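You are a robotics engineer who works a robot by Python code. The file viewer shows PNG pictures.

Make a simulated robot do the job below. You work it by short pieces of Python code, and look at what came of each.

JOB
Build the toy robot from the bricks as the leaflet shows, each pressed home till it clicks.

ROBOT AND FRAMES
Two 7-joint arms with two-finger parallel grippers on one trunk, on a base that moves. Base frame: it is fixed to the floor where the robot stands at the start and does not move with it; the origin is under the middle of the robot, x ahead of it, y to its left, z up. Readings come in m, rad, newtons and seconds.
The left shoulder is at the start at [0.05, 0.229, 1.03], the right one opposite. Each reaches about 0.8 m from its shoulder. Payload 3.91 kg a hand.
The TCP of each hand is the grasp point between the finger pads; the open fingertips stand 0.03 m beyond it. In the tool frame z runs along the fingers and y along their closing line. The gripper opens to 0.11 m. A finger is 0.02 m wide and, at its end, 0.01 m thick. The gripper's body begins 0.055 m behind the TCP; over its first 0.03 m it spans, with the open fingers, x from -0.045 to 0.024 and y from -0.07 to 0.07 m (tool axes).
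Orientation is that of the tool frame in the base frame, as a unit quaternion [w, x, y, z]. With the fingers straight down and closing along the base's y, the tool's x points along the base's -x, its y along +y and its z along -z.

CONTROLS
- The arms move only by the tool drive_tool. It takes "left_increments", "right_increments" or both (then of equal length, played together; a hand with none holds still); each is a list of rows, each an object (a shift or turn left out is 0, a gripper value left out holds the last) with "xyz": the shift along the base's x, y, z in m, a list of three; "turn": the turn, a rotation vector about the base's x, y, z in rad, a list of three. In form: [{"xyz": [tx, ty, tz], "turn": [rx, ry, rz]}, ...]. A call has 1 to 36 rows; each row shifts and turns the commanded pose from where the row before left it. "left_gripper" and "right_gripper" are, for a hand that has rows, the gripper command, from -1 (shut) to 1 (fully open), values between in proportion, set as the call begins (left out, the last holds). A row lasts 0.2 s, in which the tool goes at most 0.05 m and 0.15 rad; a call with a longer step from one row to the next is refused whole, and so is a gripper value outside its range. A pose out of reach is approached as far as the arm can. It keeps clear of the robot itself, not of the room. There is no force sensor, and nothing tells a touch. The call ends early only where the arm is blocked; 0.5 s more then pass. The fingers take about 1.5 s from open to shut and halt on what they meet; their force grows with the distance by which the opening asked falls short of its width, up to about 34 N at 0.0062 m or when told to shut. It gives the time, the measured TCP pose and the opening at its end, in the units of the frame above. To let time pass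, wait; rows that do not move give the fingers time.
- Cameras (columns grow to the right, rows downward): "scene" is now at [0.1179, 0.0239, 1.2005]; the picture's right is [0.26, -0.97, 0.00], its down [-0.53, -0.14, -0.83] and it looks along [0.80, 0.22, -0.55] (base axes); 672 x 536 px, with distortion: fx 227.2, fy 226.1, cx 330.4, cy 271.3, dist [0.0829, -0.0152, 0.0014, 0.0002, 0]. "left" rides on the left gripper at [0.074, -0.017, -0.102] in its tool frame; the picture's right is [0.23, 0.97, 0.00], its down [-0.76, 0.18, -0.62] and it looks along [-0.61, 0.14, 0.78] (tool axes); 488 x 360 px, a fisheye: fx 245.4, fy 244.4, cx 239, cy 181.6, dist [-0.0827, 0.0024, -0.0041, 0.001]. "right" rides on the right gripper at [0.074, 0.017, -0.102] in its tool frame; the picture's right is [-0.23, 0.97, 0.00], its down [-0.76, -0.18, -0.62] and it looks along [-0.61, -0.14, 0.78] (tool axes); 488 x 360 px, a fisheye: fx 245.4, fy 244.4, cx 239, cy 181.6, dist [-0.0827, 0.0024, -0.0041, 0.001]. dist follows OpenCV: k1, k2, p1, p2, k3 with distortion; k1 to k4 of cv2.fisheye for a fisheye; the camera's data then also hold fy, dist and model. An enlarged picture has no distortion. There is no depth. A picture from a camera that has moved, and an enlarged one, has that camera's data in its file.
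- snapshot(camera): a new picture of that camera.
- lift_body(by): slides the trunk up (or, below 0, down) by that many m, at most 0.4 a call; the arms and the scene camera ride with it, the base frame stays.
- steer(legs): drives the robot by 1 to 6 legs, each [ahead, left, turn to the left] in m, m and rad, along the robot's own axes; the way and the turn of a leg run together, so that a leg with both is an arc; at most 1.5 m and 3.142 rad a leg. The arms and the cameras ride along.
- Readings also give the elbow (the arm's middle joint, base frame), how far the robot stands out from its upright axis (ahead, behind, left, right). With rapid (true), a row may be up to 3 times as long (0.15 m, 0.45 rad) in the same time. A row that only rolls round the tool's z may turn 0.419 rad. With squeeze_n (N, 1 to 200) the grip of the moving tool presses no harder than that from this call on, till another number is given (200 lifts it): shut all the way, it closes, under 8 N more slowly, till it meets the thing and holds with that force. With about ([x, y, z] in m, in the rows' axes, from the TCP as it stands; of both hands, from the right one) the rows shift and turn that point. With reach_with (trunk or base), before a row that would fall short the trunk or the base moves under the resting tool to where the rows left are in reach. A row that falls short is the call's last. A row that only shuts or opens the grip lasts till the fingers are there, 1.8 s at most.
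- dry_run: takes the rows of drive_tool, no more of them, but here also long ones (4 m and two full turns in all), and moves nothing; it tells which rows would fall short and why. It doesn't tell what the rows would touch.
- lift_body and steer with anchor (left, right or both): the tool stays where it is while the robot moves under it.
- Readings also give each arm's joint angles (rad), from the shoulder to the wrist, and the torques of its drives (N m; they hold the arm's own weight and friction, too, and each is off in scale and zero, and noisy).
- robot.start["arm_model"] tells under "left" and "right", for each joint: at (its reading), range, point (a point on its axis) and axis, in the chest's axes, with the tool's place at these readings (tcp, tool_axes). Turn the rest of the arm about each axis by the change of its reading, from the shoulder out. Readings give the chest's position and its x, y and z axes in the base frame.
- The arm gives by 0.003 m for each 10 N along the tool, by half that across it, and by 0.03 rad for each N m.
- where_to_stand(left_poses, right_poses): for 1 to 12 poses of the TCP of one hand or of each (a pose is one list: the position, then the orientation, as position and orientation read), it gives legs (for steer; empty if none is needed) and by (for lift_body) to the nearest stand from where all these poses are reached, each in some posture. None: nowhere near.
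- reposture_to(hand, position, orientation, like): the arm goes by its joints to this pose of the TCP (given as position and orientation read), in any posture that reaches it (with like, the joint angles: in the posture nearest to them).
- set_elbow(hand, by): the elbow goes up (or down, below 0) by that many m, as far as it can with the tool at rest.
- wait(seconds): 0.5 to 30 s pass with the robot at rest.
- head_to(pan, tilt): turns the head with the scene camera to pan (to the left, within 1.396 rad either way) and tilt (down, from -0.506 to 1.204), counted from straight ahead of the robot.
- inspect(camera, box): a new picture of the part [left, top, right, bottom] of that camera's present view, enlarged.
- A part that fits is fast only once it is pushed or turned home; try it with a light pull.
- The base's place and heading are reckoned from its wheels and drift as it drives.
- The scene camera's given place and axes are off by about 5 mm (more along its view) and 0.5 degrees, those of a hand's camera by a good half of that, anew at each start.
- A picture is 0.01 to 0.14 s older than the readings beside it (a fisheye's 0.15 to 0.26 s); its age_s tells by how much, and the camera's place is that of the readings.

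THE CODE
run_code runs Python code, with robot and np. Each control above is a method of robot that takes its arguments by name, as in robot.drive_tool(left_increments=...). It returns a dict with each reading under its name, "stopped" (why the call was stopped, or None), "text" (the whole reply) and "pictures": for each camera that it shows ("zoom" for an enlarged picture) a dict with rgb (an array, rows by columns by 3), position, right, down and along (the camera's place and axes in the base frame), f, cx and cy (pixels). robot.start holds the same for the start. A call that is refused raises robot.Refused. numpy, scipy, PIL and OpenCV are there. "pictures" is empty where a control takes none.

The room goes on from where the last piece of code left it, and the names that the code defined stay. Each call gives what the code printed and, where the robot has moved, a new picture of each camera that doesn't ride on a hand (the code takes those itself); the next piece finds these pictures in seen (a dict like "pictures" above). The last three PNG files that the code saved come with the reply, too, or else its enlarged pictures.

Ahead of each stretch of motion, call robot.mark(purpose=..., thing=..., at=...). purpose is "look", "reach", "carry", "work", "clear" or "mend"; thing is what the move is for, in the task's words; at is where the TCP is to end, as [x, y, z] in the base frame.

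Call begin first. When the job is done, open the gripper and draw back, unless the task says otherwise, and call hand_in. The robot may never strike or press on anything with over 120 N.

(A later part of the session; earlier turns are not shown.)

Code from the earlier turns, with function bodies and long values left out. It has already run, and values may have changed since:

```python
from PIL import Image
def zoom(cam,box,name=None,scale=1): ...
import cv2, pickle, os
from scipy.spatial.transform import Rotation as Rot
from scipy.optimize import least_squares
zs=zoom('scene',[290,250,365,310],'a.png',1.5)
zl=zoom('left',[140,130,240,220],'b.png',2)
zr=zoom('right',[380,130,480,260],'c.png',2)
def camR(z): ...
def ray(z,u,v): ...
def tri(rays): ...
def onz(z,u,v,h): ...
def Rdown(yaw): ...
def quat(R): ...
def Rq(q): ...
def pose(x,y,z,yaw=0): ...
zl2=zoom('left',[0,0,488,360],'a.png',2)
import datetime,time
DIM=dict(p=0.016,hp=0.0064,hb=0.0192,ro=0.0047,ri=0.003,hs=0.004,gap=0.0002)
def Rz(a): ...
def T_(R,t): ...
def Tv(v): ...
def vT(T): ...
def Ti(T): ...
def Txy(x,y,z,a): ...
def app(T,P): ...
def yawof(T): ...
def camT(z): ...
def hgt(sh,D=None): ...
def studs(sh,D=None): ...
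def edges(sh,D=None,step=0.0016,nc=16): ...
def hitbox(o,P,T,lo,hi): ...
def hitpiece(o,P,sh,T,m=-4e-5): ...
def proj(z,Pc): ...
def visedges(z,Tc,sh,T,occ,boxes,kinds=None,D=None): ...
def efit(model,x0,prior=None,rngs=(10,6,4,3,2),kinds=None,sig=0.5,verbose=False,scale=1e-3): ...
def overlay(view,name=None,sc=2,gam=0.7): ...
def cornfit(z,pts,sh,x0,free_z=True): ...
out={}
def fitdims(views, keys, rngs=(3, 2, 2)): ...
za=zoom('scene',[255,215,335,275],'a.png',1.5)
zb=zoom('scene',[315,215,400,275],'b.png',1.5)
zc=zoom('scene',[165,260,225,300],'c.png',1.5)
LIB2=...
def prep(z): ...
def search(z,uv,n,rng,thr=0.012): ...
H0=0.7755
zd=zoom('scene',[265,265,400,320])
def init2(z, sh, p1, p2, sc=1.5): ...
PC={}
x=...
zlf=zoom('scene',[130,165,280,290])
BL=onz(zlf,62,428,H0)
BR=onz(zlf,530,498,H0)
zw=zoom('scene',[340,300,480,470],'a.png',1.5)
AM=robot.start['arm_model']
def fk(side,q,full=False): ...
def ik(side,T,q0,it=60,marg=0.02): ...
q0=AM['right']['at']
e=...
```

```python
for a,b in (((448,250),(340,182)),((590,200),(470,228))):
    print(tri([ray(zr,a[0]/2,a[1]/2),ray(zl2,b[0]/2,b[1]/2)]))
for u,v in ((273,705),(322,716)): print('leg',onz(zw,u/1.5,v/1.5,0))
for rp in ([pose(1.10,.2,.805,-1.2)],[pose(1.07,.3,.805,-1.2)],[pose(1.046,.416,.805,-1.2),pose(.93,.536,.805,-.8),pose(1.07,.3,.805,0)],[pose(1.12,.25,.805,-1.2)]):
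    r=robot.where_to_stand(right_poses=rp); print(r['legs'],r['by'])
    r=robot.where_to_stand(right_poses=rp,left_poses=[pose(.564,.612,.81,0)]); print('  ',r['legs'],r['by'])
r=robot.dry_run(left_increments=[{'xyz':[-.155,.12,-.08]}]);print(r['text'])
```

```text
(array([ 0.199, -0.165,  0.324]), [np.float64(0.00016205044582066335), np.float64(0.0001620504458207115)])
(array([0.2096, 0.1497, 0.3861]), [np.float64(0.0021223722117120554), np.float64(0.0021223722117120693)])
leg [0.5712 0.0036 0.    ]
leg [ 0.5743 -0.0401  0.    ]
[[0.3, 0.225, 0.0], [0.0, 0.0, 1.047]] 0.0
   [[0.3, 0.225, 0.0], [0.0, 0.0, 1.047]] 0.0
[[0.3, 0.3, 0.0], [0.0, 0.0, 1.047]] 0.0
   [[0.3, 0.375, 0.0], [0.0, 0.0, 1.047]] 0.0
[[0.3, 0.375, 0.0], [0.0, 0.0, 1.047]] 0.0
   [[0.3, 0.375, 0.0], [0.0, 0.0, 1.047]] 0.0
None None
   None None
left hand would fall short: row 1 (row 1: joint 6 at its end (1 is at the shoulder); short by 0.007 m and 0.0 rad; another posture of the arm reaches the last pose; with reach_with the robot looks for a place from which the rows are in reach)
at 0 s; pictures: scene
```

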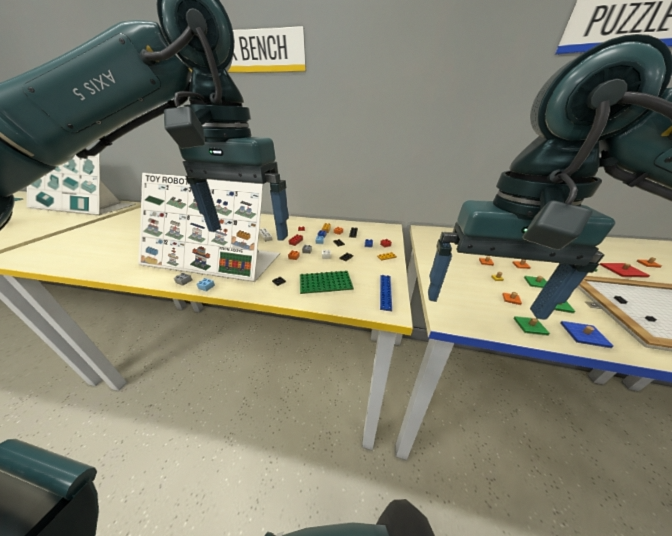

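```python
LIB3=r'''
LOG=[]
LAST={}
def upd(r,tag=''):
    LAST.update({k:v for k,v in r.items() if k not in('pictures','text')})
    LOG.append((tag,dict(LAST),{k:v.copy() for k,v in CMD.items()}))
    if r.get('stopped'): print('STOPPED:',r['stopped'],'|',r['text'][:600])
def meas(side,r=None):
    r=r or LAST; return T_(Rq(r[side+'_orientation']),r[side+'_position'])
def pathrows(T0,Ts,v=0.04,w=0.13,blend=0.03,vend=None,nmin=1):
    """rows along the way points Ts (corners rounded), eased at both ends"""
    P=[T0[:3,3]]+[T[:3,3] for T in Ts];Rs=[T0[:3,:3]]+[T[:3,:3] for T in Ts]
    rv=[np.zeros(3)]
    for a,b in zip(Rs[:-1],Rs[1:]): rv.append(rv[-1]+Rot.from_matrix(b@a.T).as_rotvec())
    X=np.c_[np.array(P),np.array(rv)];D=[X[0]]
    for i in range(1,len(X)):
        if i<len(X)-1:
            l0=np.linalg.norm(X[i,:3]-X[i-1,:3]);l1=np.linalg.norm(X[i+1,:3]-X[i,:3])
            a=X[i]+(X[i-1]-X[i])*min(.5,blend/max(l0,1e-9));b=X[i]+(X[i+1]-X[i])*min(.5,blend/max(l1,1e-9))
            for s in np.linspace(0,1,9): D.append((1-s)**2*a+2*s*(1-s)*X[i]+s*s*b)
        else: D.append(X[i])
    D=np.array(D);d=np.diff(D,axis=0)
    c=np.r_[0,np.cumsum(np.maximum(np.linalg.norm(d[:,:3],axis=1)/v,np.linalg.norm(d[:,3:],axis=1)/w)+1e-9)]
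    n=max(nmin,int(np.ceil(c[-1]+(1 if c[-1]>1.5 else 0))))
    wt=np.ones(n)
    if n>=3: wt[0]=wt[-1]=.5
    s=np.r_[0,np.cumsum(wt)]/wt.sum()*c[-1]
    Y=np.array([np.interp(s,c,D[:,k]) for k in range(6)]).T
    return np.diff(Y,axis=0)
def torows(d): return [dict(xyz=[float(a) for a in r[:3]],turn=[float(a) for a in r[3:]]) for r in d]
def applyrows(T,d):
    T=T.copy()
    for r in d: T[:3,3]+=r[:3];T[:3,:3]=Rot.from_rotvec(r[3:]).as_matrix()@T[:3,:3]
    return T
def gcmd(w): return float(np.clip(w/0.055-1,-1,1))
def drive(side,d,grip=None,dry=False,tag='',other=None,**kw):
    a={side+'_increments':torows(d)}
    if other is not None:
        o='left' if side=='right' else 'right';a[o+'_increments']=torows(other)
    if dry:
        r=robot.dry_run(**a);print('dry',len(d),r['text']);return r
    if grip is not None: a[side+'_gripper']=grip
    r=robot.drive_tool(**a,**kw)
    CMD[side]=applyrows(CMD[side],d)
    if other is not None: CMD[o]=applyrows(CMD[o],other)
    upd(r,tag);m=meas(side)
    print(tag,'t',r['time_s'],'cmd',CMD[side][:3,3],'meas-cmd mm',np.round((m[:3,3]-CMD[side][:3,3])*1e3,1),'mrad',np.round(Rot.from_matrix(m[:3,:3]@CMD[side][:3,:3].T).as_rotvec()*1e3,1),'gap',r[side+'_finger_gap'])
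    return r
def go(side,Ts,grip=None,dry=False,tag='',v=0.04,w=0.13,blend=0.03,nmin=1,**kw):
    if not isinstance(Ts,list): Ts=[Ts]
    return drive(side,pathrows(CMD[side],Ts,v,w,blend,nmin=nmin),grip,dry,tag,**kw)
def TD(x,y,z,yaw): return T_(Rdown(yaw),[x,y,z])
def mark(p,thing,T): robot.mark(purpose=p,thing=thing,at=[float(a) for a in (T[:3,3] if np.ndim(T)==2 else T)])
'''
exec(LIB3)
CMD={'left':TD(.4162,.2403,1.081,0),'right':TD(.4012,-.1116,1.022,0)}
upd(robot.start,'start')
Tp=TD(.26,.38,.96,0)
r=go('left',Tp,dry=True)
if 'short' not in r['text']:
    mark('clear','left hand out of the way of the leaflet',Tp)
    r=go('left',Tp,tag='park');print(r['text'])
    z=zoom('scene',[170,178,245,238],'a.png',1.6)
    za=zoom('scene',[245,210,325,270],'b.png',1.5)
    zl3=zoom('left',[0,0,488,360],'c.png',2)
```

```text
dry 8 every row is in reach
park t 2.1 cmd [0.26 0.38 0.96] meas-cmd mm [-0.7  0.1 -2.6] mrad [ 0. -2.  0.] gap 0.1102
time_s: 2.1
left_position: [0.2593, 0.3801, 0.9574]
left_orientation: [0.001, 0.0, 1.0, 0.0]
left_finger_gap: 0.1102
left_joint angles: [1.951, 1.684, -1.442, 2.307, -1.244, 1.967, -2.456]
left_joint torques: [3.34, -3.67, 5.26, -1.63, 0.0, 0.14, -0.03]
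left_elbow: [0.0335, 0.5365, 1.0242]
right_position: [0.4021, -0.1116, 1.0232]
right_orientation: [0.0, 0.001, 1.0, 0.0]
right_finger_gap: 0.1101
right_joint angles: [1.766, 0.545, -1.213, 1.789, -1.288, 1.972, -1.808]
right_joint torques: [12.78, -0.11, 5.93, -0.82, 0.07, 0.02, 0.12]
right_elbow: [0.3173, -0.3711, 1.0865]
left joints allow a turn about the tool's z of: [0.524, -5.411]
trunk travel left (down, up): [-0.25, 0.253]
robot x, y, heading: [-0.0018, 0.0006, -0.001]
stands out: [0.446, 0.295, 0.601, 0.44]
chest position: [0.0008, 0.0005, 1.0287]
chest axes: [[1.0, 0.0, -0.0001], [0.0, 1.0, 0.0001], [0.0001, -0.0001, 1.0]]
head pan, tilt: [0.264, 0.585]
at 2 s; pictures: scene, a.png, b.png, c.png
```

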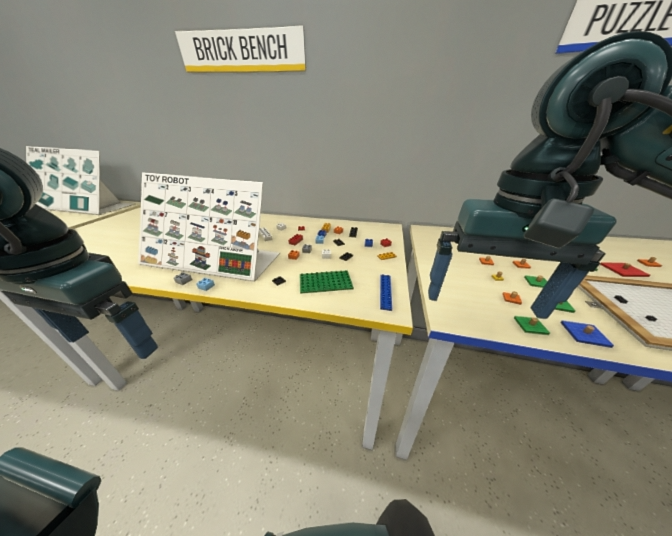

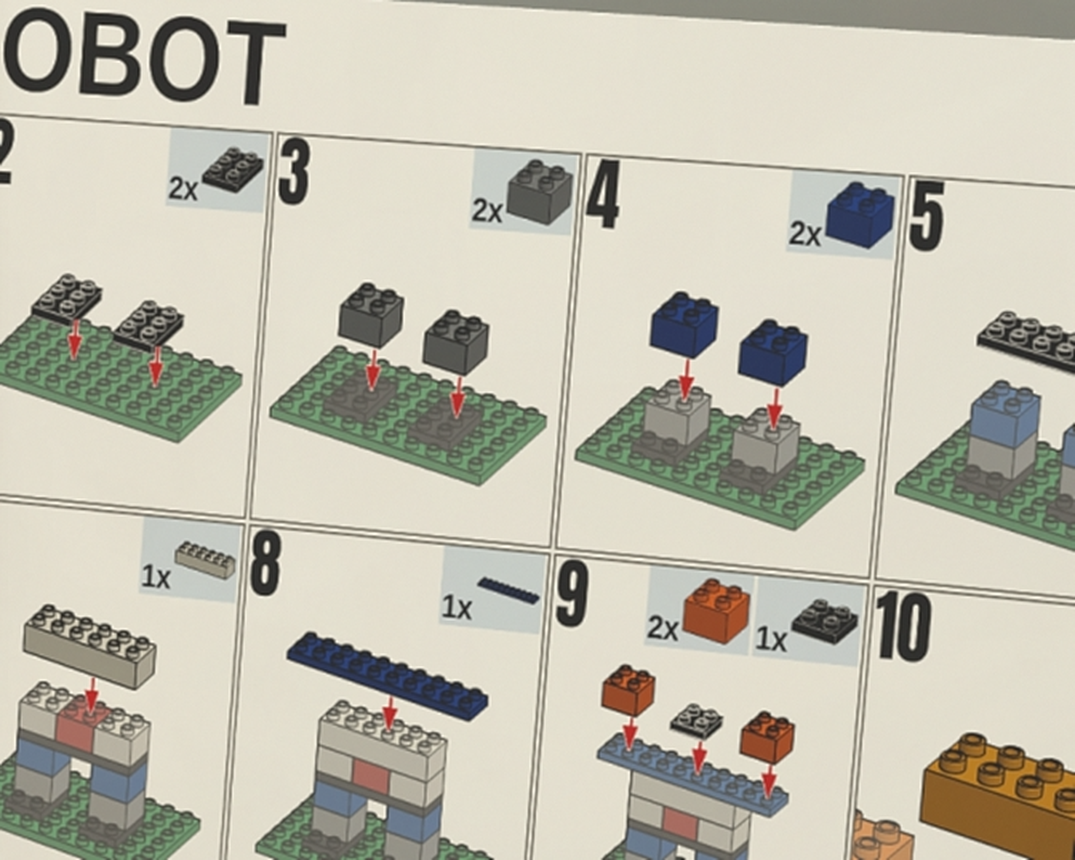

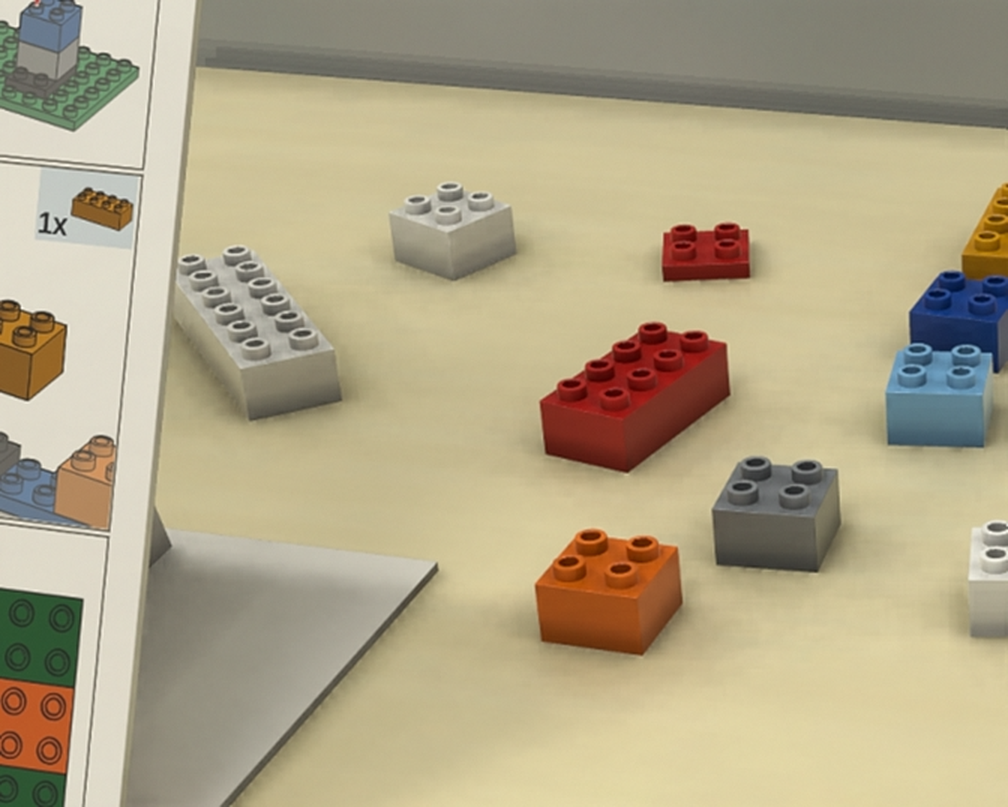

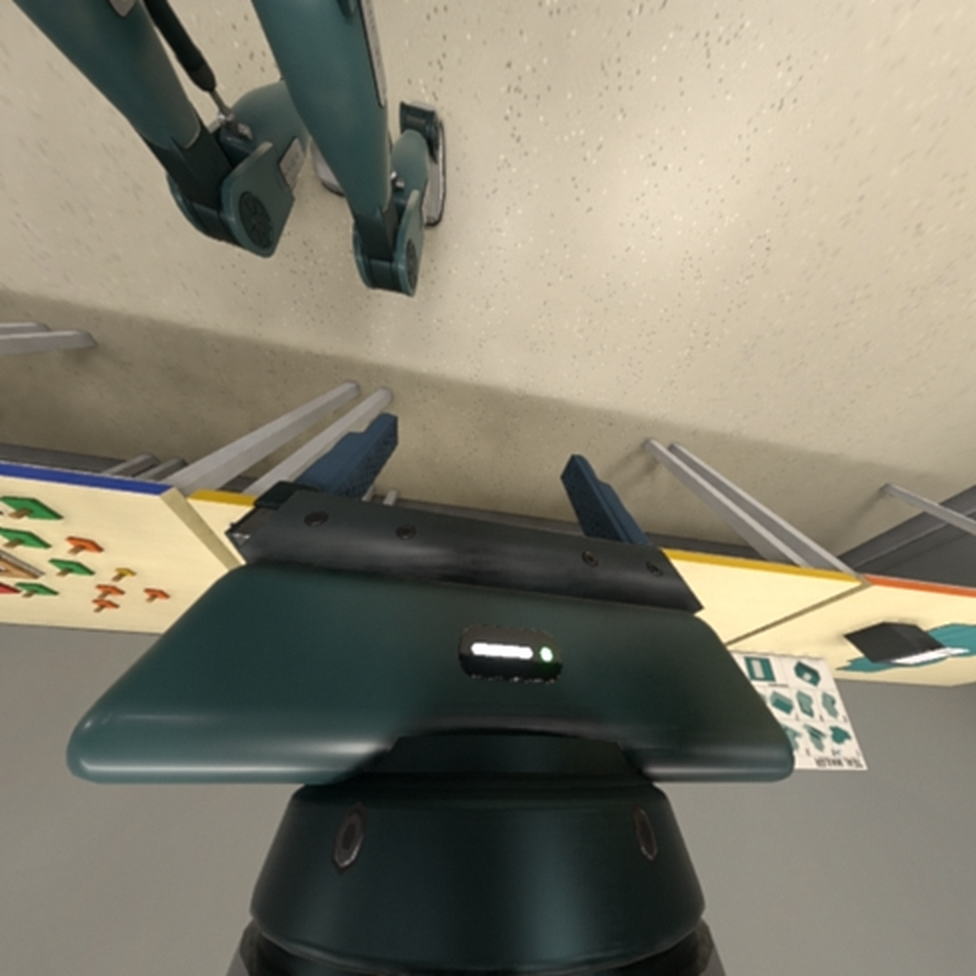

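```python
x,info=init2(za,(2,2,'b'),(416,202),(480,197));PC['white2']=dict(sh=(2,2,'b'),T=Txy(x[0],x[1],H0,x[2]));print(x,np.degrees(x[2]),info['inl'])
mark('reach','black 2x3 plate (drive up to the table)',[.762,.158,1.022])
r=robot.steer(legs=[[0.18,0.27,0],[0.18,0,0]]);upd(r,'steer');print(r['text'])
r=robot.head_to(pan=-0.2,tilt=0.85);upd(r,'head');print(r['text'])
```

```text
[ 1.0268  0.5077 -1.9418] -111.25699473525593 0.9206896551724137
time_s: 6.5
left_position: [0.615, 0.6563, 0.9572]
left_orientation: [0.0, -0.002, 1.0, 0.0]
left_finger_gap: 0.1102
left_joint angles: [1.951, 1.681, -1.442, 2.306, -1.244, 1.969, -2.454]
left_joint torques: [4.17, -2.9, 5.12, -1.7, -0.01, 0.02, -0.09]
left_elbow: [0.3923, 0.8139, 1.028]
right_position: [0.7579, 0.1647, 1.0218]
right_orientation: [0.0, 0.0, 1.0, 0.0]
right_finger_gap: 0.1101
right_joint angles: [1.768, 0.543, -1.213, 1.789, -1.288, 1.972, -1.808]
right_joint torques: [12.46, 0.56, 5.87, -0.97, 0.06, -0.02, 0.1]
right_elbow: [0.6775, -0.0984, 1.0904]
trunk travel left (down, up): [-0.249, 0.254]
robot x, y, heading: [0.3571, 0.2735, 0.002]
stands out: [0.447, 0.295, 0.602, 0.44]
chest position: [0.3549, 0.2745, 1.0289]
chest axes: [[1.0, 0.0025, -0.0003], [-0.0025, 1.0, 0.0], [0.0003, 0.0, 1.0]]
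head pan, tilt: [0.264, 0.585]
time_s: 7.8
left_position: [0.6154, 0.6563, 0.9574]
left_orientation: [0.0, -0.002, 1.0, 0.0]
left_finger_gap: 0.1102
left_joint angles: [1.951, 1.681, -1.442, 2.306, -1.244, 1.969, -2.454]
left_joint torques: [3.83, -3.34, 5.1, -1.69, 0.01, 0.06, -0.07]
left_elbow: [0.3923, 0.8139, 1.028]
right_position: [0.7584, 0.1645, 1.0219]
right_orientation: [0.0, 0.0, 1.0, 0.0]
right_finger_gap: 0.1101
right_joint angles: [1.768, 0.543, -1.213, 1.789, -1.288, 1.972, -1.808]
right_joint torques: [12.53, -0.03, 5.98, -0.77, 0.03, 0.0, 0.09]
right_elbow: [0.6751, -0.0963, 1.0863]
trunk travel left (down, up): [-0.249, 0.254]
robot x, y, heading: [0.3545, 0.2739, 0.006]
stands out: [0.446, 0.295, 0.602, 0.44]
chest position: [0.3554, 0.2745, 1.0289]
chest axes: [[1.0, 0.0025, 0.0], [-0.0025, 1.0, 0.0], [0.0, 0.0, 1.0]]
head pan, tilt: [-0.201, 0.85]
at 8 s; pictures: scene
```

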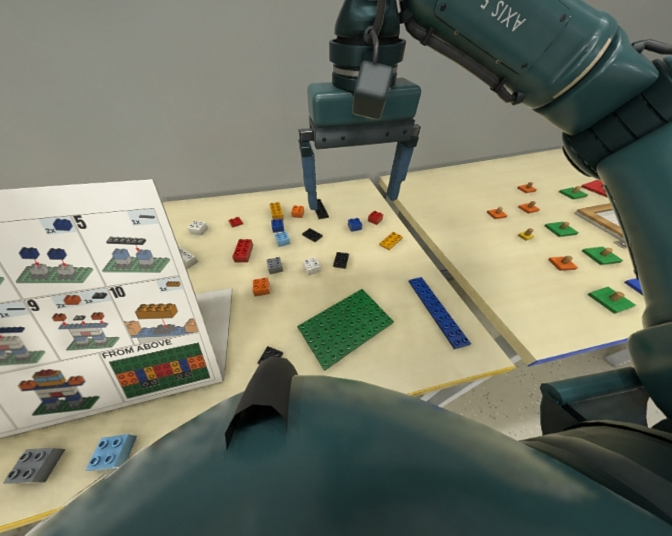

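```python
LIB4=r'''
INTR={'scene':dict(fx=227.2,fy=226.1,cx=330.4,cy=271.3,d=np.array([0.0829,-0.0152,0.0014,0.0002,0]),W=672,H=536),'hand':dict(fx=245.4,fy=244.4,cx=239,cy=181.6,d=np.array([-0.0827,0.0024,-0.0041,0.001]),W=488,H=360)}
def rawproj(cam,Pc):
    I=INTR['scene' if cam=='scene' else 'hand'];K=np.array([[I['fx'],0,I['cx']],[0,I['fy'],I['cy']],[0,0,1]])
    Pc=np.ascontiguousarray(Pc,float).reshape(-1,1,3)
    if cam=='scene': return cv2.projectPoints(Pc,np.zeros(3),np.zeros(3),K,I['d'])[0].reshape(-1,2)
    return cv2.fisheye.projectPoints(Pc,np.zeros(3),np.zeros(3),K,I['d'])[0].reshape(-1,2)
def shot(cam,Pc,mg=4,mins=50):
    """enlarged picture round points given in the camera's frame"""
    I=INTR['scene' if cam=='scene' else 'hand'];uv=rawproj(cam,Pc);lo=uv.min(0)-mg;hi=uv.max(0)+mg
    c=(lo+hi)/2;s=np.maximum(hi-lo,mins);lo=np.maximum(c-s/2,0);hi=np.minimum(c+s/2,[I['W'],I['H']])
    r=robot.inspect(camera=cam,box=[int(lo[0]),int(lo[1]),int(np.ceil(hi[0])),int(np.ceil(hi[1]))])
    z=r['pictures']['zoom'];z['cam']=cam;return z
def corners(sh,T):
    a,b,h=sh[0]*.008,sh[1]*.008,hgt(sh)+.004
    return app(T,[[i*a,j*b,k*h] for i in(-1,1) for j in(-1,1) for k in(0,1)])
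def snap(cam):
    r=robot.snapshot(camera=cam);return r['pictures'][cam]
def montage(ims,name,cols=2,size=700):
    ims=[cv2.resize(i,(size,int(size*i.shape[0]/i.shape[1])),interpolation=cv2.INTER_AREA) for i in ims]
    h=max(i.shape[0] for i in ims);rows=(len(ims)+cols-1)//cols
    M=np.zeros((rows*h,cols*size,3),np.uint8)
    for k,i in enumerate(ims): M[k//cols*h:k//cols*h+i.shape[0],k%cols*size:(k%cols+1)*size]=i
    Image.fromarray(M).save(name)
'''
exec(LIB4)
s1=snap('scene');Ts1=camT(s1);print(vT(Ts1))
groups=[['base'],['b210'],['white2','redpl','red24','w26'],['yel','or1','blue1','lb1','k23a','k26'],['blue2','red','ypl'],['or2','grey1','white1','k23b'],['greyF','lbF'],['k22']]
ZS1=[shot('scene',app(Ti(Ts1),np.vstack([corners(PC[n]['sh'],PC[n]['T']) for n in g])),mg=8) for g in groups]
allp=lambda:[(p['sh'],p['T'],1) for p in PC.values()]
montage([overlay((z,Ts1,allp(),[])) for z in ZS1[:4]],'a.png');montage([overlay((z,Ts1,allp(),[])) for z in ZS1[4:]],'b.png')
r1=snap('right');l1=snap('left')
montage([r1['rgb'],l1['rgb']],'c.png')
print(vT(Ti(meas('right'))@camT(r1)),vT(Ti(meas('left'))@camT(l1)))
```

```text
[ 0.4644  0.2587  1.1761 -1.6379  1.9985 -0.7522]
[ 0.0737  0.0171 -0.1011 -0.4797 -0.6034  1.7224] [ 0.0733 -0.0173 -0.1031 -0.5664 -0.4507  1.2882]
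at 8 s; pictures: a.png, b.png, c.png
```

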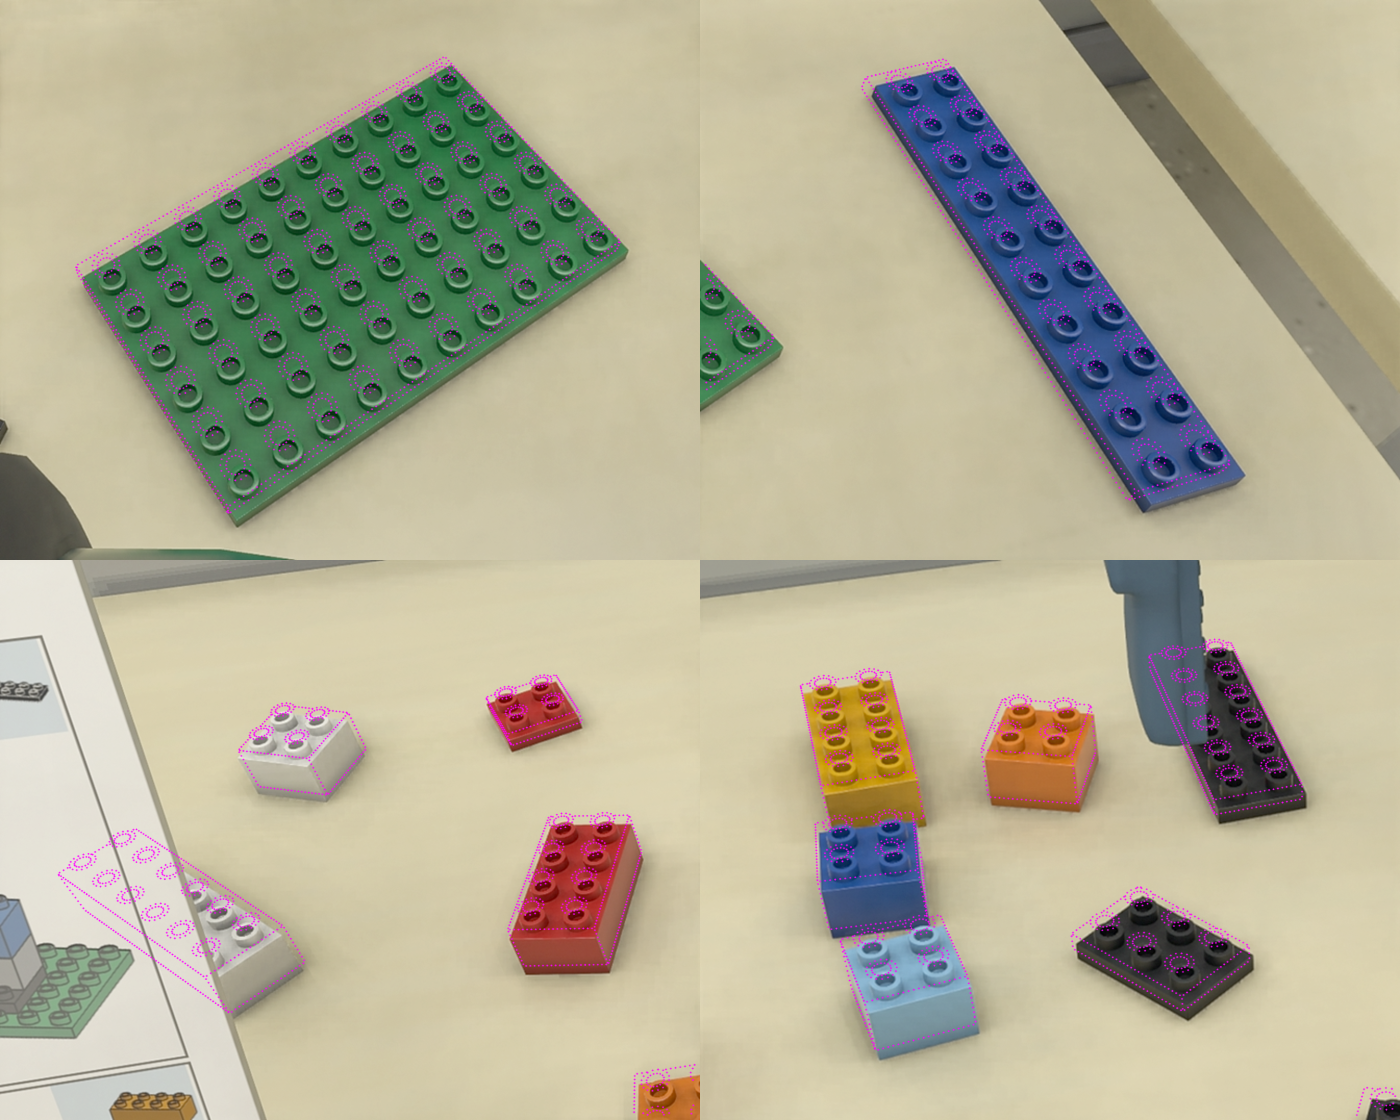

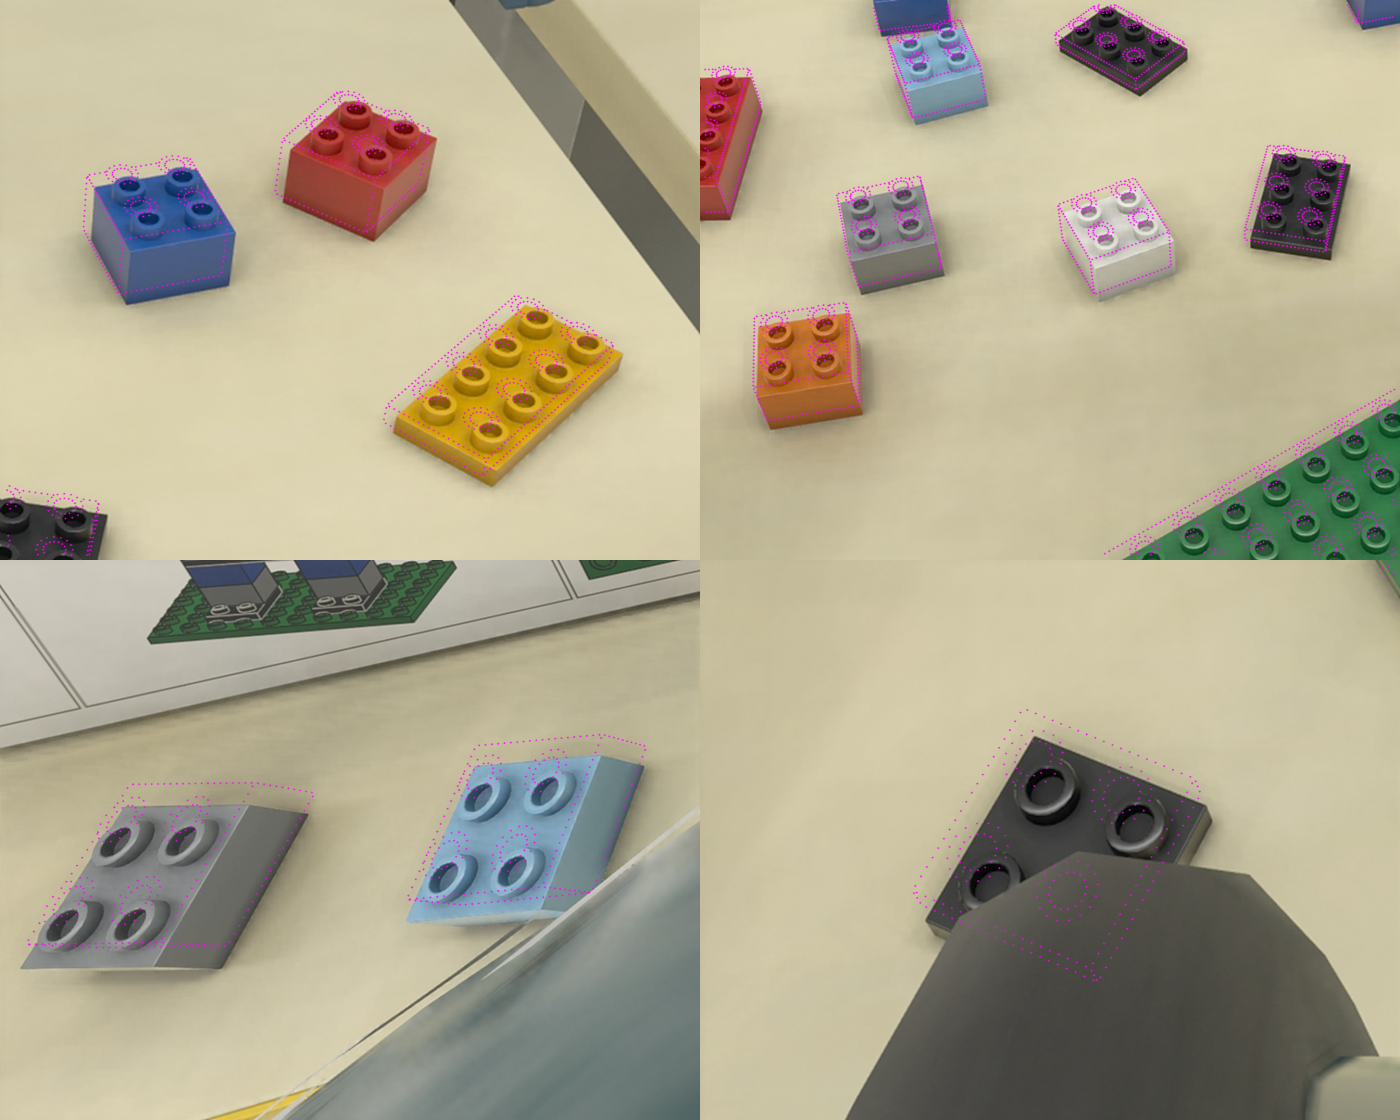

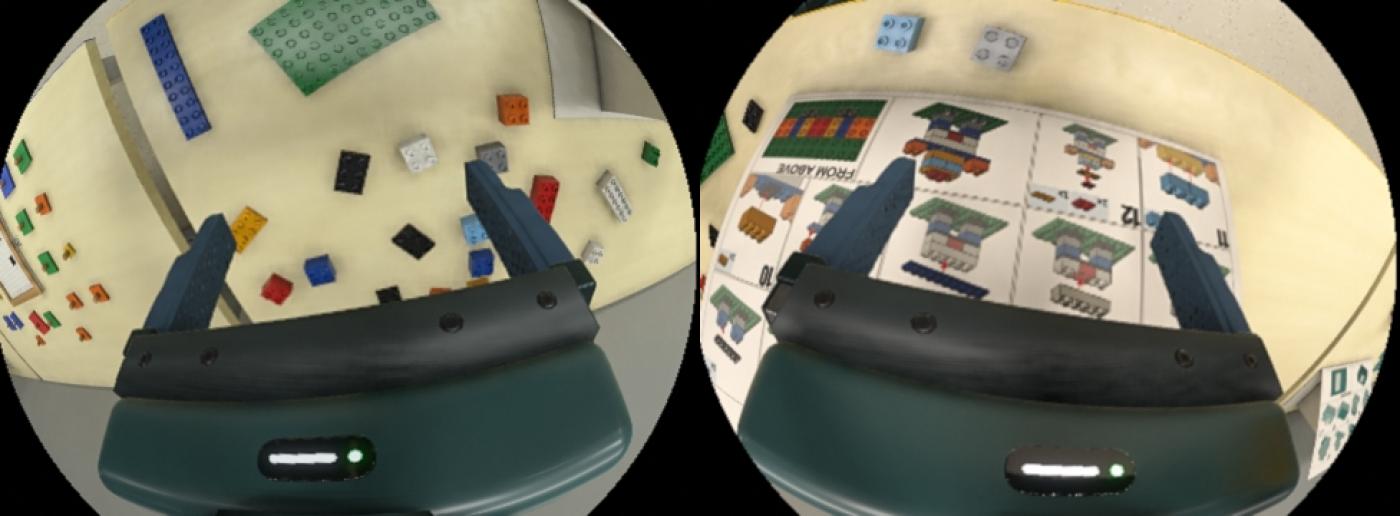

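```python
LIB5=r'''
def tens(z):
    if 'J' not in z:
        g=cv2.GaussianBlur(np.log(z['rgb'].astype(np.float32)+40),(0,0),1.3)
        gx=cv2.Sobel(g,cv2.CV_32F,1,0)/8;gy=cv2.Sobel(g,cv2.CV_32F,0,1)/8
        J=np.dstack([(gx*gx).mean(2),(gx*gy).mean(2),(gy*gy).mean(2)])
        m=np.sqrt(J[...,0]+J[...,2]);J=J/(m+0.015)[...,None]**2
        z['J']=np.dstack([J[...,0]-J[...,2],2*J[...,1]])
    return z['J']
def shiftsearch(z,uv,n,R):
    J=np.pad(tens(z),((R,R),(R,R),(0,0)));S=np.zeros((2*R+1,2*R+1),np.float32)
    for (u,v),(a,b) in zip(np.round(uv).astype(int),n):
        p=J[v:v+2*R+1,u:u+2*R+1];S+=p[...,0]*np.float32(a*a-b*b)+p[...,1]*np.float32(2*a*b)
    i,j=np.unravel_index(S.argmax(),S.shape)
    return np.array([j-R,i-R],float),S.max()/len(uv)
def smallv(D): return np.r_[D[:3,3],(D[2,1]-D[1,2])/2,(D[0,2]-D[2,0])/2,(D[1,0]-D[0,1])/2]
def efit(model,x0,prior=None,rngs=(6,4,3,2),kinds=None,sig=0.5,verbose=False,coarse=0):
    x=np.array(x0,float)
    for rng in ([None] if coarse else [])+list(rngs):
        C=[]
        for vi,(z,Tc,ps,boxes) in enumerate(model(x)):
            for pi,(sh,T,ft) in enumerate(ps):
                if not ft: continue
                pc=app(Ti(Tc),corners(sh,T))
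                if (pc[:,2]<0.01).any(): continue
                q=proj(z,pc)
                if (q.max(0)<0).any() or (q.min(0)>np.array(z['rgb'].shape[1::-1])).any(): continue
                occ=[(s,t) for j,(s,t,_) in enumerate(ps) if j!=pi]
                idx,P,uv,n,K=visedges(z,Tc,sh,T,occ,boxes,kinds)
                if len(idx)<(40 if rng is None else 4): continue
                if rng is None:
                    sft,sc=shiftsearch(z,uv,n,int(coarse*z['f']/np.mean(pc[:,2]))+1)
                    if verbose: print('shift',vi,pi,len(idx),sft,round(float(sc),2))
                    if sc>0.1: C.append((vi,pi,P,uv+sft,n,np.full(len(P),min(1,sc/.3))))
                    continue
                off,ok,w=search(z,uv,n,rng)
                w=w*np.where(K==5,0.5,1)*np.where(K==0,0.7,1)*ft
                if ok.any(): C.append((vi,pi,P[ok],(uv+off[:,None]*n)[ok],n[ok],w[ok]))
        s=3 if rng is None else max(sig,rng/4)
        def rel(x):
            V=model(x);inv=[Ti(v[1]) for v in V];return [inv[c[0]]@V[c[0]][2][c[1]][1] for c in C],V
        for it in range(5):
            R0,V=rel(x);I0=[Ti(r) for r in R0];G=np.zeros((len(C),6,len(x)));p0=np.array(prior(x)) if prior else np.zeros(0);Jp=np.zeros((len(p0),len(x)))
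            for i in range(len(x)):
                y=x.copy();y[i]+=1e-6
                G[:,:,i]=np.array([smallv(a@b) for a,b in zip(I0,rel(y)[0])]).reshape(-1,6)/1e-6
                if prior: Jp[:,i]=(np.array(prior(y))-p0)/1e-6
            A=Jp.T@Jp+np.eye(len(x))*1e-3;b=Jp.T@p0;rs=[]
            for k,(vi,pi,P,q,n,w0) in enumerate(C):
                z=V[vi][0];Pc=app(R0[k],P);r=((proj(z,Pc)-q)*n).sum(1);rs.append(r)
                g=np.c_[n,-(n*Pc[:,:2]).sum(1)/Pc[:,2]]*(z['f']/Pc[:,2])[:,None]@R0[k][:3,:3]
                w=w0/np.sqrt(1+(r/s)**2)/s/3
                J=np.c_[g,np.cross(P,g)]*w[:,None]
                A+=G[k].T@(J.T@J)@G[k];b+=G[k].T@(J.T@(r*w))
            x=x-np.linalg.solve(A,b)
        r=np.concatenate(rs) if rs else np.zeros(1)+9
        if verbose: print(rng,len(r),np.median(abs(r)))
    return x,dict(n=len(r),med=round(float(np.median(abs(r))),2),inl=round(float((abs(r)<1).mean()),2),sd=np.sqrt(np.diag(np.linalg.inv(A))),per=[(c[0],c[1],len(q),round(float((abs(q)<1).mean()),2)) for c,q in zip(C,rs)],A=A)
def gripboxes(Tt,gap,m=0.0015):
    B=[(Tt,[-0.046,-0.075,-0.2],[0.0255,0.075,-0.054])]
    for s in(1,-1):
        for lo,hi in(([-0.0105-m,gap/2-m,-0.005],[0.0105+m,gap/2+0.011+m,0.03+m]),([-0.012-m,gap/2-m,-0.06],[0.012+m,gap/2+0.018+m,0.008])):
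            lo=np.array(lo);hi=np.array(hi)
            if s<0: lo[1],hi[1]=-hi[1],-lo[1]
            B.append((Tt,lo,hi))
    return B
'''
exec(LIB5)
Tr1=camT(r1);Tl1=camT(l1)
ZR1=[shot('right',app(Ti(Tr1),np.vstack([corners(PC[n]['sh'],PC[n]['T']) for n in g])),mg=6) for g in (['base'],['b210'],['k23b','white1'],['k23a','blue2','red'],['or2','w26','white2'])]
ZL1=[shot('left',app(Ti(Tl1),np.vstack([corners(PC[n]['sh'],PC[n]['T']) for n in g])),mg=6) for g in (['greyF','lbF'],['k22'])]
names=list(PC)
CAMS=[('s0',[za,zb,zc,zs,zd],camT(zs),[],['k26x']),('s1',ZS1[:7],Ts1,gripboxes(meas('right'),.11),['w26','k22']),('r1',ZR1,Tr1,gripboxes(meas('right'),.11),[]),('l0',[zl],camT(zl),[],[]),('l1',ZL1,Tl1,gripboxes(meas('left'),.11),[])]
CT={}
for nm,zz,T0,bx,ex in CAMS:
    m=lambda x:[(z,T0@Tv(x),[(PC[n]['sh'],PC[n]['T'],n not in ex) for n in names],bx) for z in zz]
    x,info=efit(m,np.zeros(6),prior=lambda x:x/np.r_[[.01]*3,[.01]*3],coarse=0.012);CT[nm]=T0@Tv(x);print(nm,x,info['n'],info['med'],info['inl'])
t0=time.time()
def m(x):
    ps=[(PC[n]['sh'],PC[n]['T']@Txy(x[3*i],x[3*i+1],0,x[3*i+2])) for i,n in enumerate(names)];o=3*len(names);V=[]
    for k,(nm,zz,T0,bx,ex) in enumerate(CAMS):
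        Tc=CT[nm]@Tv(x[o+6*k:o+6*k+6]);pp=[(s,t,n not in ex) for (s,t),n in zip(ps,names)]
        V+=[(z,Tc,pp,bx) for z in zz]
    return V
N=3*len(names)+6*len(CAMS);sg=np.full(N,0.02);ib=names.index('base');sg[3*ib:3*ib+3]=1e-5
x,info=efit(m,np.zeros(N),prior=lambda x:x/sg,rngs=(4,3,2,2),verbose=True);print(time.time()-t0)
V=m(x);montage([overlay(v) for v in V[12:16]],'a.png');montage([overlay(v) for v in V[5:9]],'b.png')
for i,n in enumerate(names): PC[n]['T']=V[0][2][i][1];print(n,PC[n]['T'][:2,3],round(np.degrees(yawof(PC[n]['T'])),1),x[3*i:3*i+3])
for k,(nm,zz,T0,bx,ex) in enumerate(CAMS):
    CT[nm]=CT[nm]@Tv(x[3*len(names)+6*k:][:6]);print(nm,'map-given',CT[nm][:3,3]-T0[:3,3],Rot.from_matrix(CT[nm][:3,:3]@T0[:3,:3].T).as_rotvec(),'sd',info['sd'][3*len(names)+6*k:][:6])
```

```text
s0 [ 0.0003 -0.0008 -0.0001 -0.0013 -0.0003  0.0002] 19085 0.39 0.84
s1 [-0.0027 -0.0017  0.0031  0.0029  0.0012  0.0017] 11924 0.37 0.88
r1 [ 0.0031 -0.0012 -0.     -0.0103  0.0012  0.0018] 7614 0.45 0.83
l0 [ 0.0021 -0.0007  0.0079  0.0043  0.0027 -0.0041] 2834 0.15 0.99
l1 [ 0.0053 -0.0002  0.0076  0.0021 -0.0077 -0.0118] 2777 0.6 0.71
4 45278 0.3375638178277949
3 45030 0.32562534430505763
2 44226 0.3087722733403344
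2 44165 0.3052854697487938
12.42274808883667
w26 [0.9295 0.5367] -135.8 [-0.0013  0.0003  0.0015]
redpl [1.0472 0.4166] -159.0 [-0.0011 -0.     -0.0019]
red24 [0.9154 0.3892] -10.1 [ 0.0002  0.0001 -0.0035]
yel [1.0685 0.3014] 4.8 [-0.0002 -0.0002 -0.0002]
blue1 [0.9989 0.3013] 179.4 [ 0.0002  0.0002 -0.0032]
lb1 [0.9403 0.2928] -169.0 [ 0.0001  0.     -0.0011]
grey1 [0.8491 0.3161] -173.8 [-0.0002 -0.     -0.0038]
or2 [0.7916 0.3467] -179.8 [-0.0004 -0.     -0.007 ]
white1 [0.8296 0.2322] -165.1 [ 0.0001  0.0002 -0.0064]
or1 [1.0553 0.2403] -109.0 [ 0.0003 -0.0008 -0.0061]
k26 [1.0683 0.1734] 5.6 [-0.0012  0.0001  0.0019]
k23a [0.9493 0.2135] -140.7 [ 0.0003 -0.0002  0.0031]
k23b [0.8415 0.1588] -23.3 [-0.0007 -0.0003 -0.0055]
blue2 [0.9616 0.0918] -175.7 [ 0.0017 -0.0001 -0.0037]
red [0.9804 0.0257] -139.2 [ 0.001  -0.0011  0.0024]
ypl [0.8839 0.0149] -54.0 [-0.0007 -0.0007 -0.0013]
greyF [0.5651 0.613 ] -100.8 [-0.0014  0.0006 -0.002 ]
lbF [0.5576 0.5281] -97.0 [-0.0008  0.0006 -0.0022]
k22 [0.6365 0.3323] -123.0 [-0.0003  0.0001  0.    ]
b210 [0.6708 0.0053] 4.4 [-0.0006  0.     -0.001 ]
base [0.6717 0.1899] -67.5 [ 0. -0.  0.]
white2 [1.0279 0.5083] -111.4 [-0.0009  0.0008 -0.003 ]
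s0 map-given [ 0.0007 -0.0012  0.0004] [0.0023 0.0016 0.0004] sd [0.0002 0.0001 0.0001 0.0002 0.0002 0.0001]
s1 map-given [ 0.0044  0.001  -0.0001] [ 0.0025 -0.0007 -0.0026] sd [0.0001 0.0001 0.0001 0.0003 0.0002 0.0002]
r1 map-given [ 0.0012  0.0016 -0.0005] [ 0.0041 -0.0062 -0.0014] sd [0.0001 0.0002 0.0001 0.0005 0.0003 0.0003]
l0 map-given [ 0.0039  0.003  -0.0066] [-0.0015  0.0041  0.0048] sd [0.0006 0.0006 0.0004 0.0012 0.0012 0.0004]
l1 map-given [ 0.0054  0.0075 -0.0049] [-0.0134  0.004   0.0018] sd [0.0002 0.0004 0.0005 0.0019 0.0005 0.0005]
at 8 s; pictures: a.png, b.png
```

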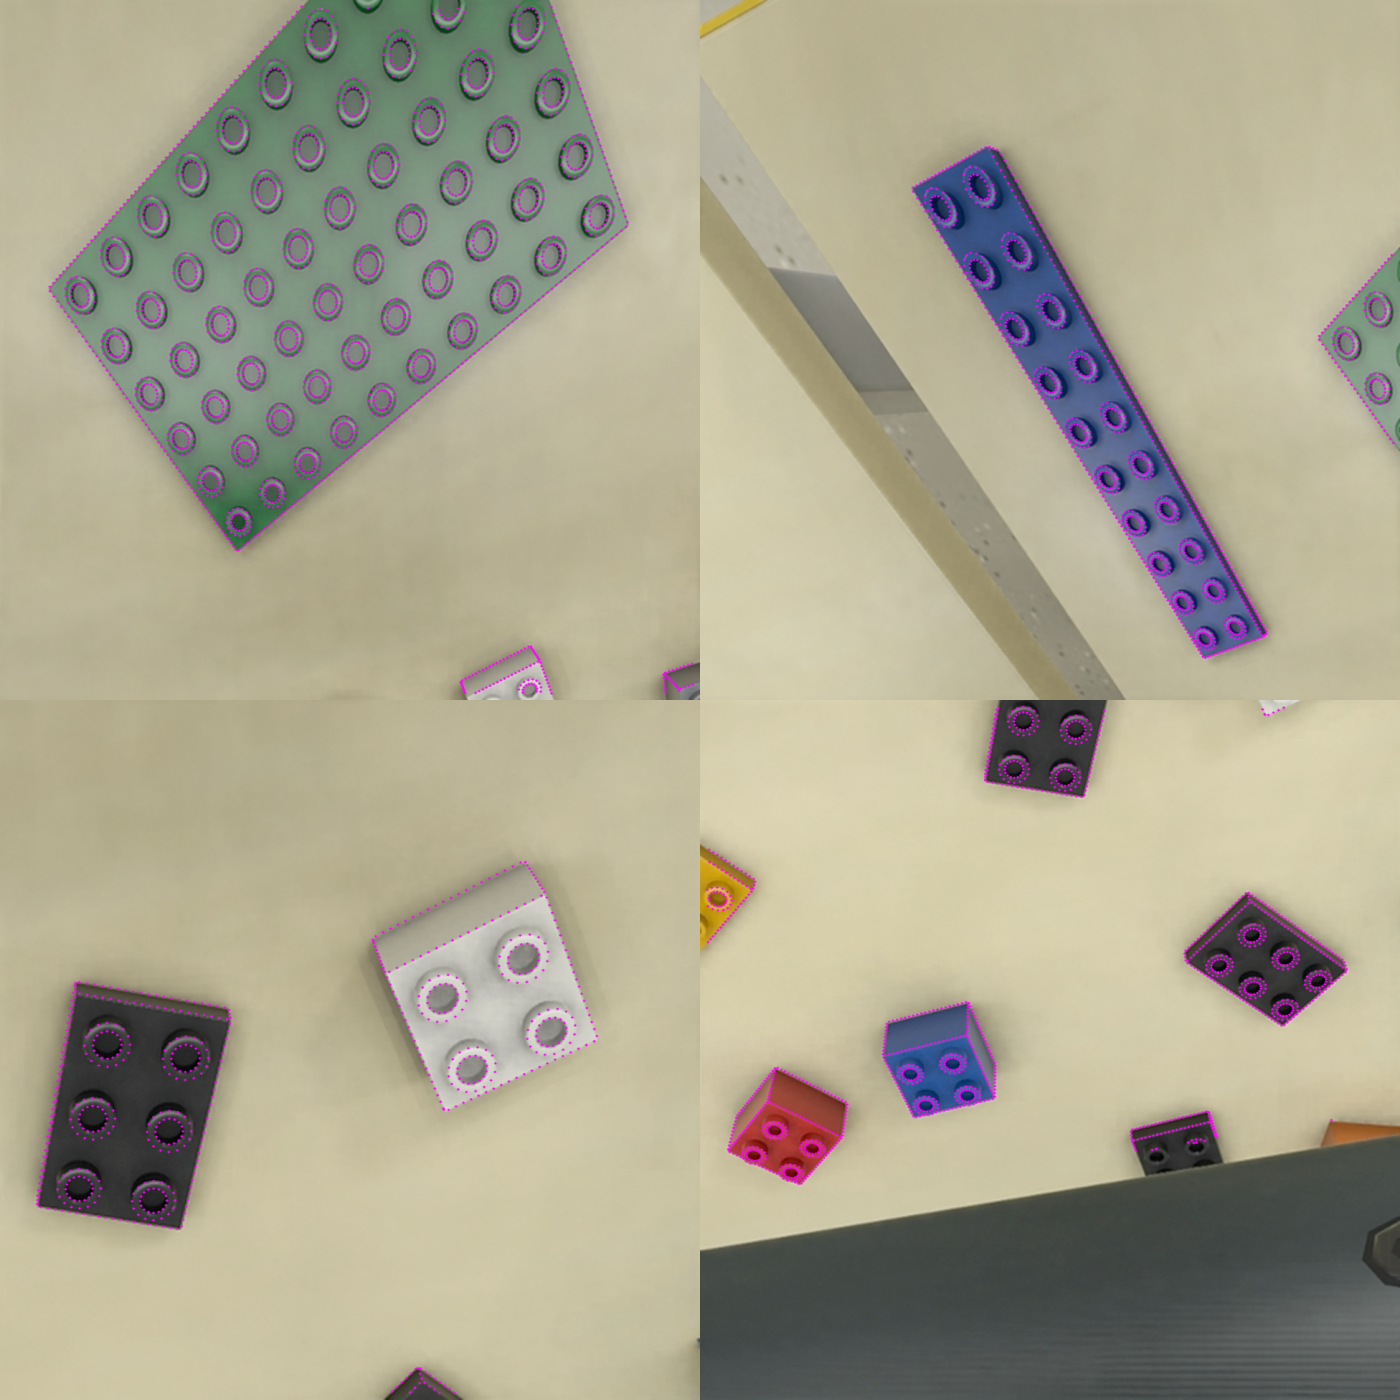

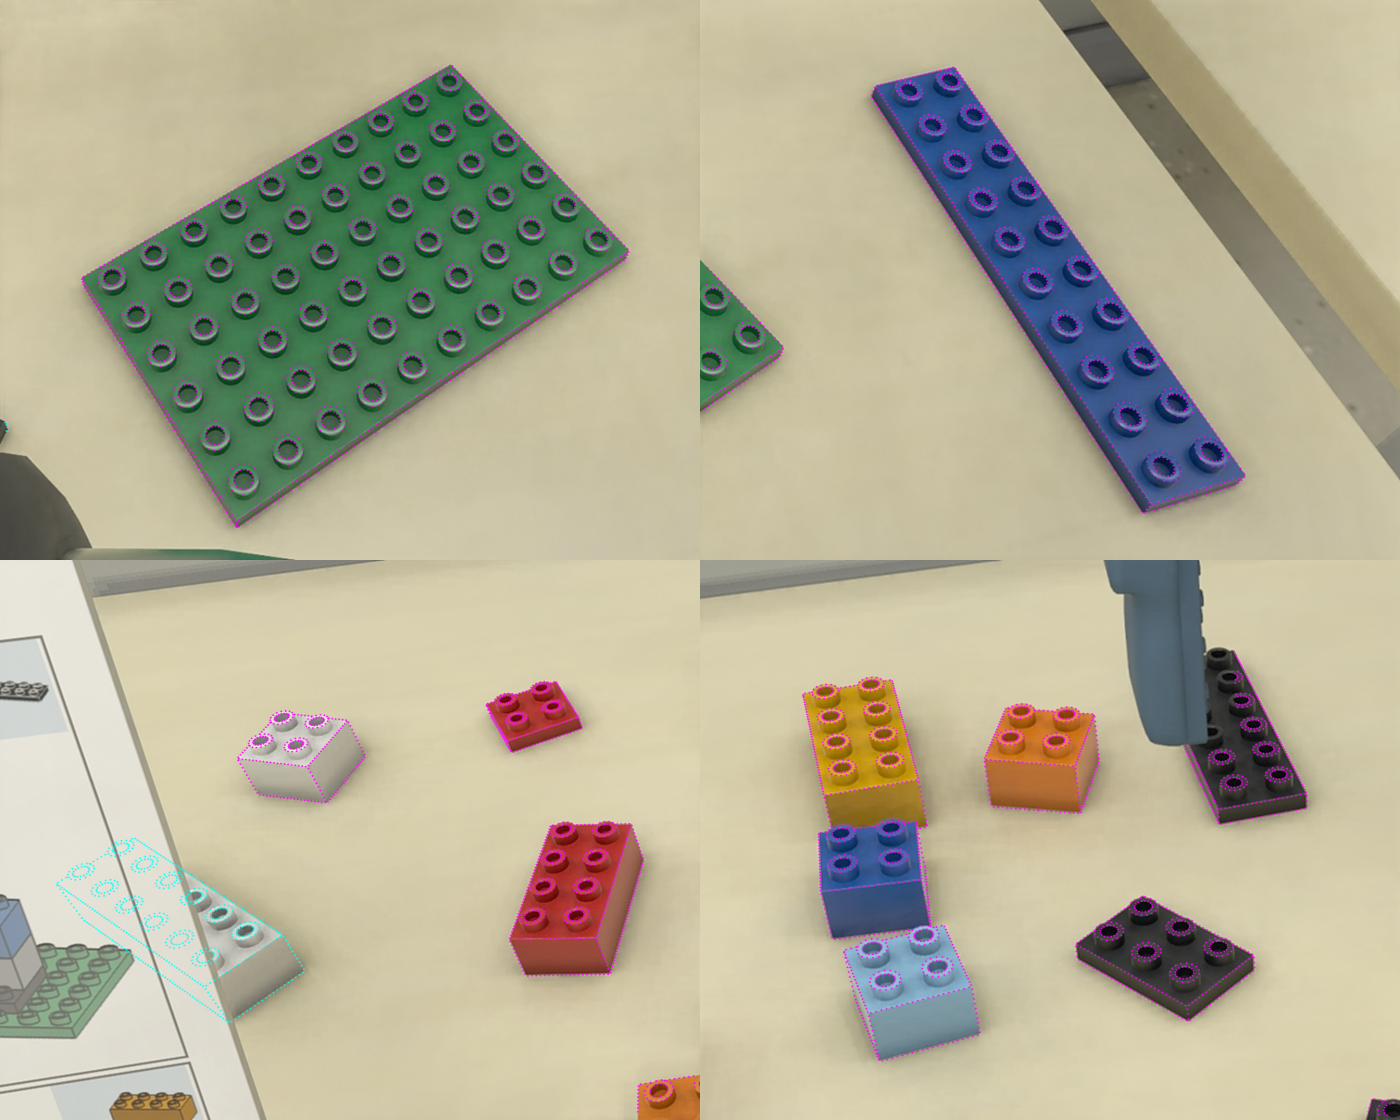

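```python
X0={'right':T_((Ti(meas('right'))@camT(r1))[:3,:3],[.074,.017,-.102]),'left':T_((Ti(meas('left'))@camT(l1))[:3,:3],[.074,-.017,-.102])}
print(X0)
def tipshots(side,gap):
    out=[]
    for s in(-1,1):
        Pt=np.array([[i*.012,s*(gap/2+j),k] for i in(-1,1) for j in(-.002,.012) for k in(0.005,.033)])
        out.append(shot(side,app(Ti(X0[side]),Pt),mg=3))
    return out
def drawtips(z,X,gap,sc=2,gam=.5):
    im=cv2.resize((255*(z['rgb']/255.)**gam).astype(np.uint8),None,fx=sc,fy=sc,interpolation=cv2.INTER_CUBIC)
    for s in(-1,1):
        Pt=np.array([[.01,s*gap/2,0],[.01,s*gap/2,.03],[-.01,s*gap/2,.03],[-.01,s*gap/2,0],[-.01,s*gap/2,.03],[.01,s*gap/2,.03],[.01,s*(gap/2+.01),.03]])
        uv=(proj(z,app(Ti(X),Pt))+.5)*sc-.5
        cv2.polylines(im,[np.round(uv*16).astype(np.int32)],False,(255,0,255),1,cv2.LINE_AA,4)
    return im
TS={('right',.11):tipshots('right',.11),('left',.11):tipshots('left',.11)}
montage([drawtips(z,X0['right'],.11) for z in TS['right',.11]],'a.png',size=976)
montage([drawtips(z,X0['left'],.11) for z in TS['left',.11]],'b.png',size=976)
```

```text
{'right': array([[-0.2263, -0.7609, -0.6081,  0.074 ],
       [ 0.9741, -0.1769, -0.141 ,  0.017 ],
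       [-0.0003, -0.6242,  0.7812, -0.102 ],
       [ 0.    ,  0.    ,  0.    ,  1.    ]]), 'left': array([[ 0.2263, -0.762 , -0.6068,  0.074 ],
       [ 0.9741,  0.1774,  0.1405, -0.017 ],
       [ 0.0006, -0.6228,  0.7823, -0.102 ],
       [ 0.    ,  0.    ,  0.    ,  1.    ]])}
at 8 s; pictures: a.png, b.png
```

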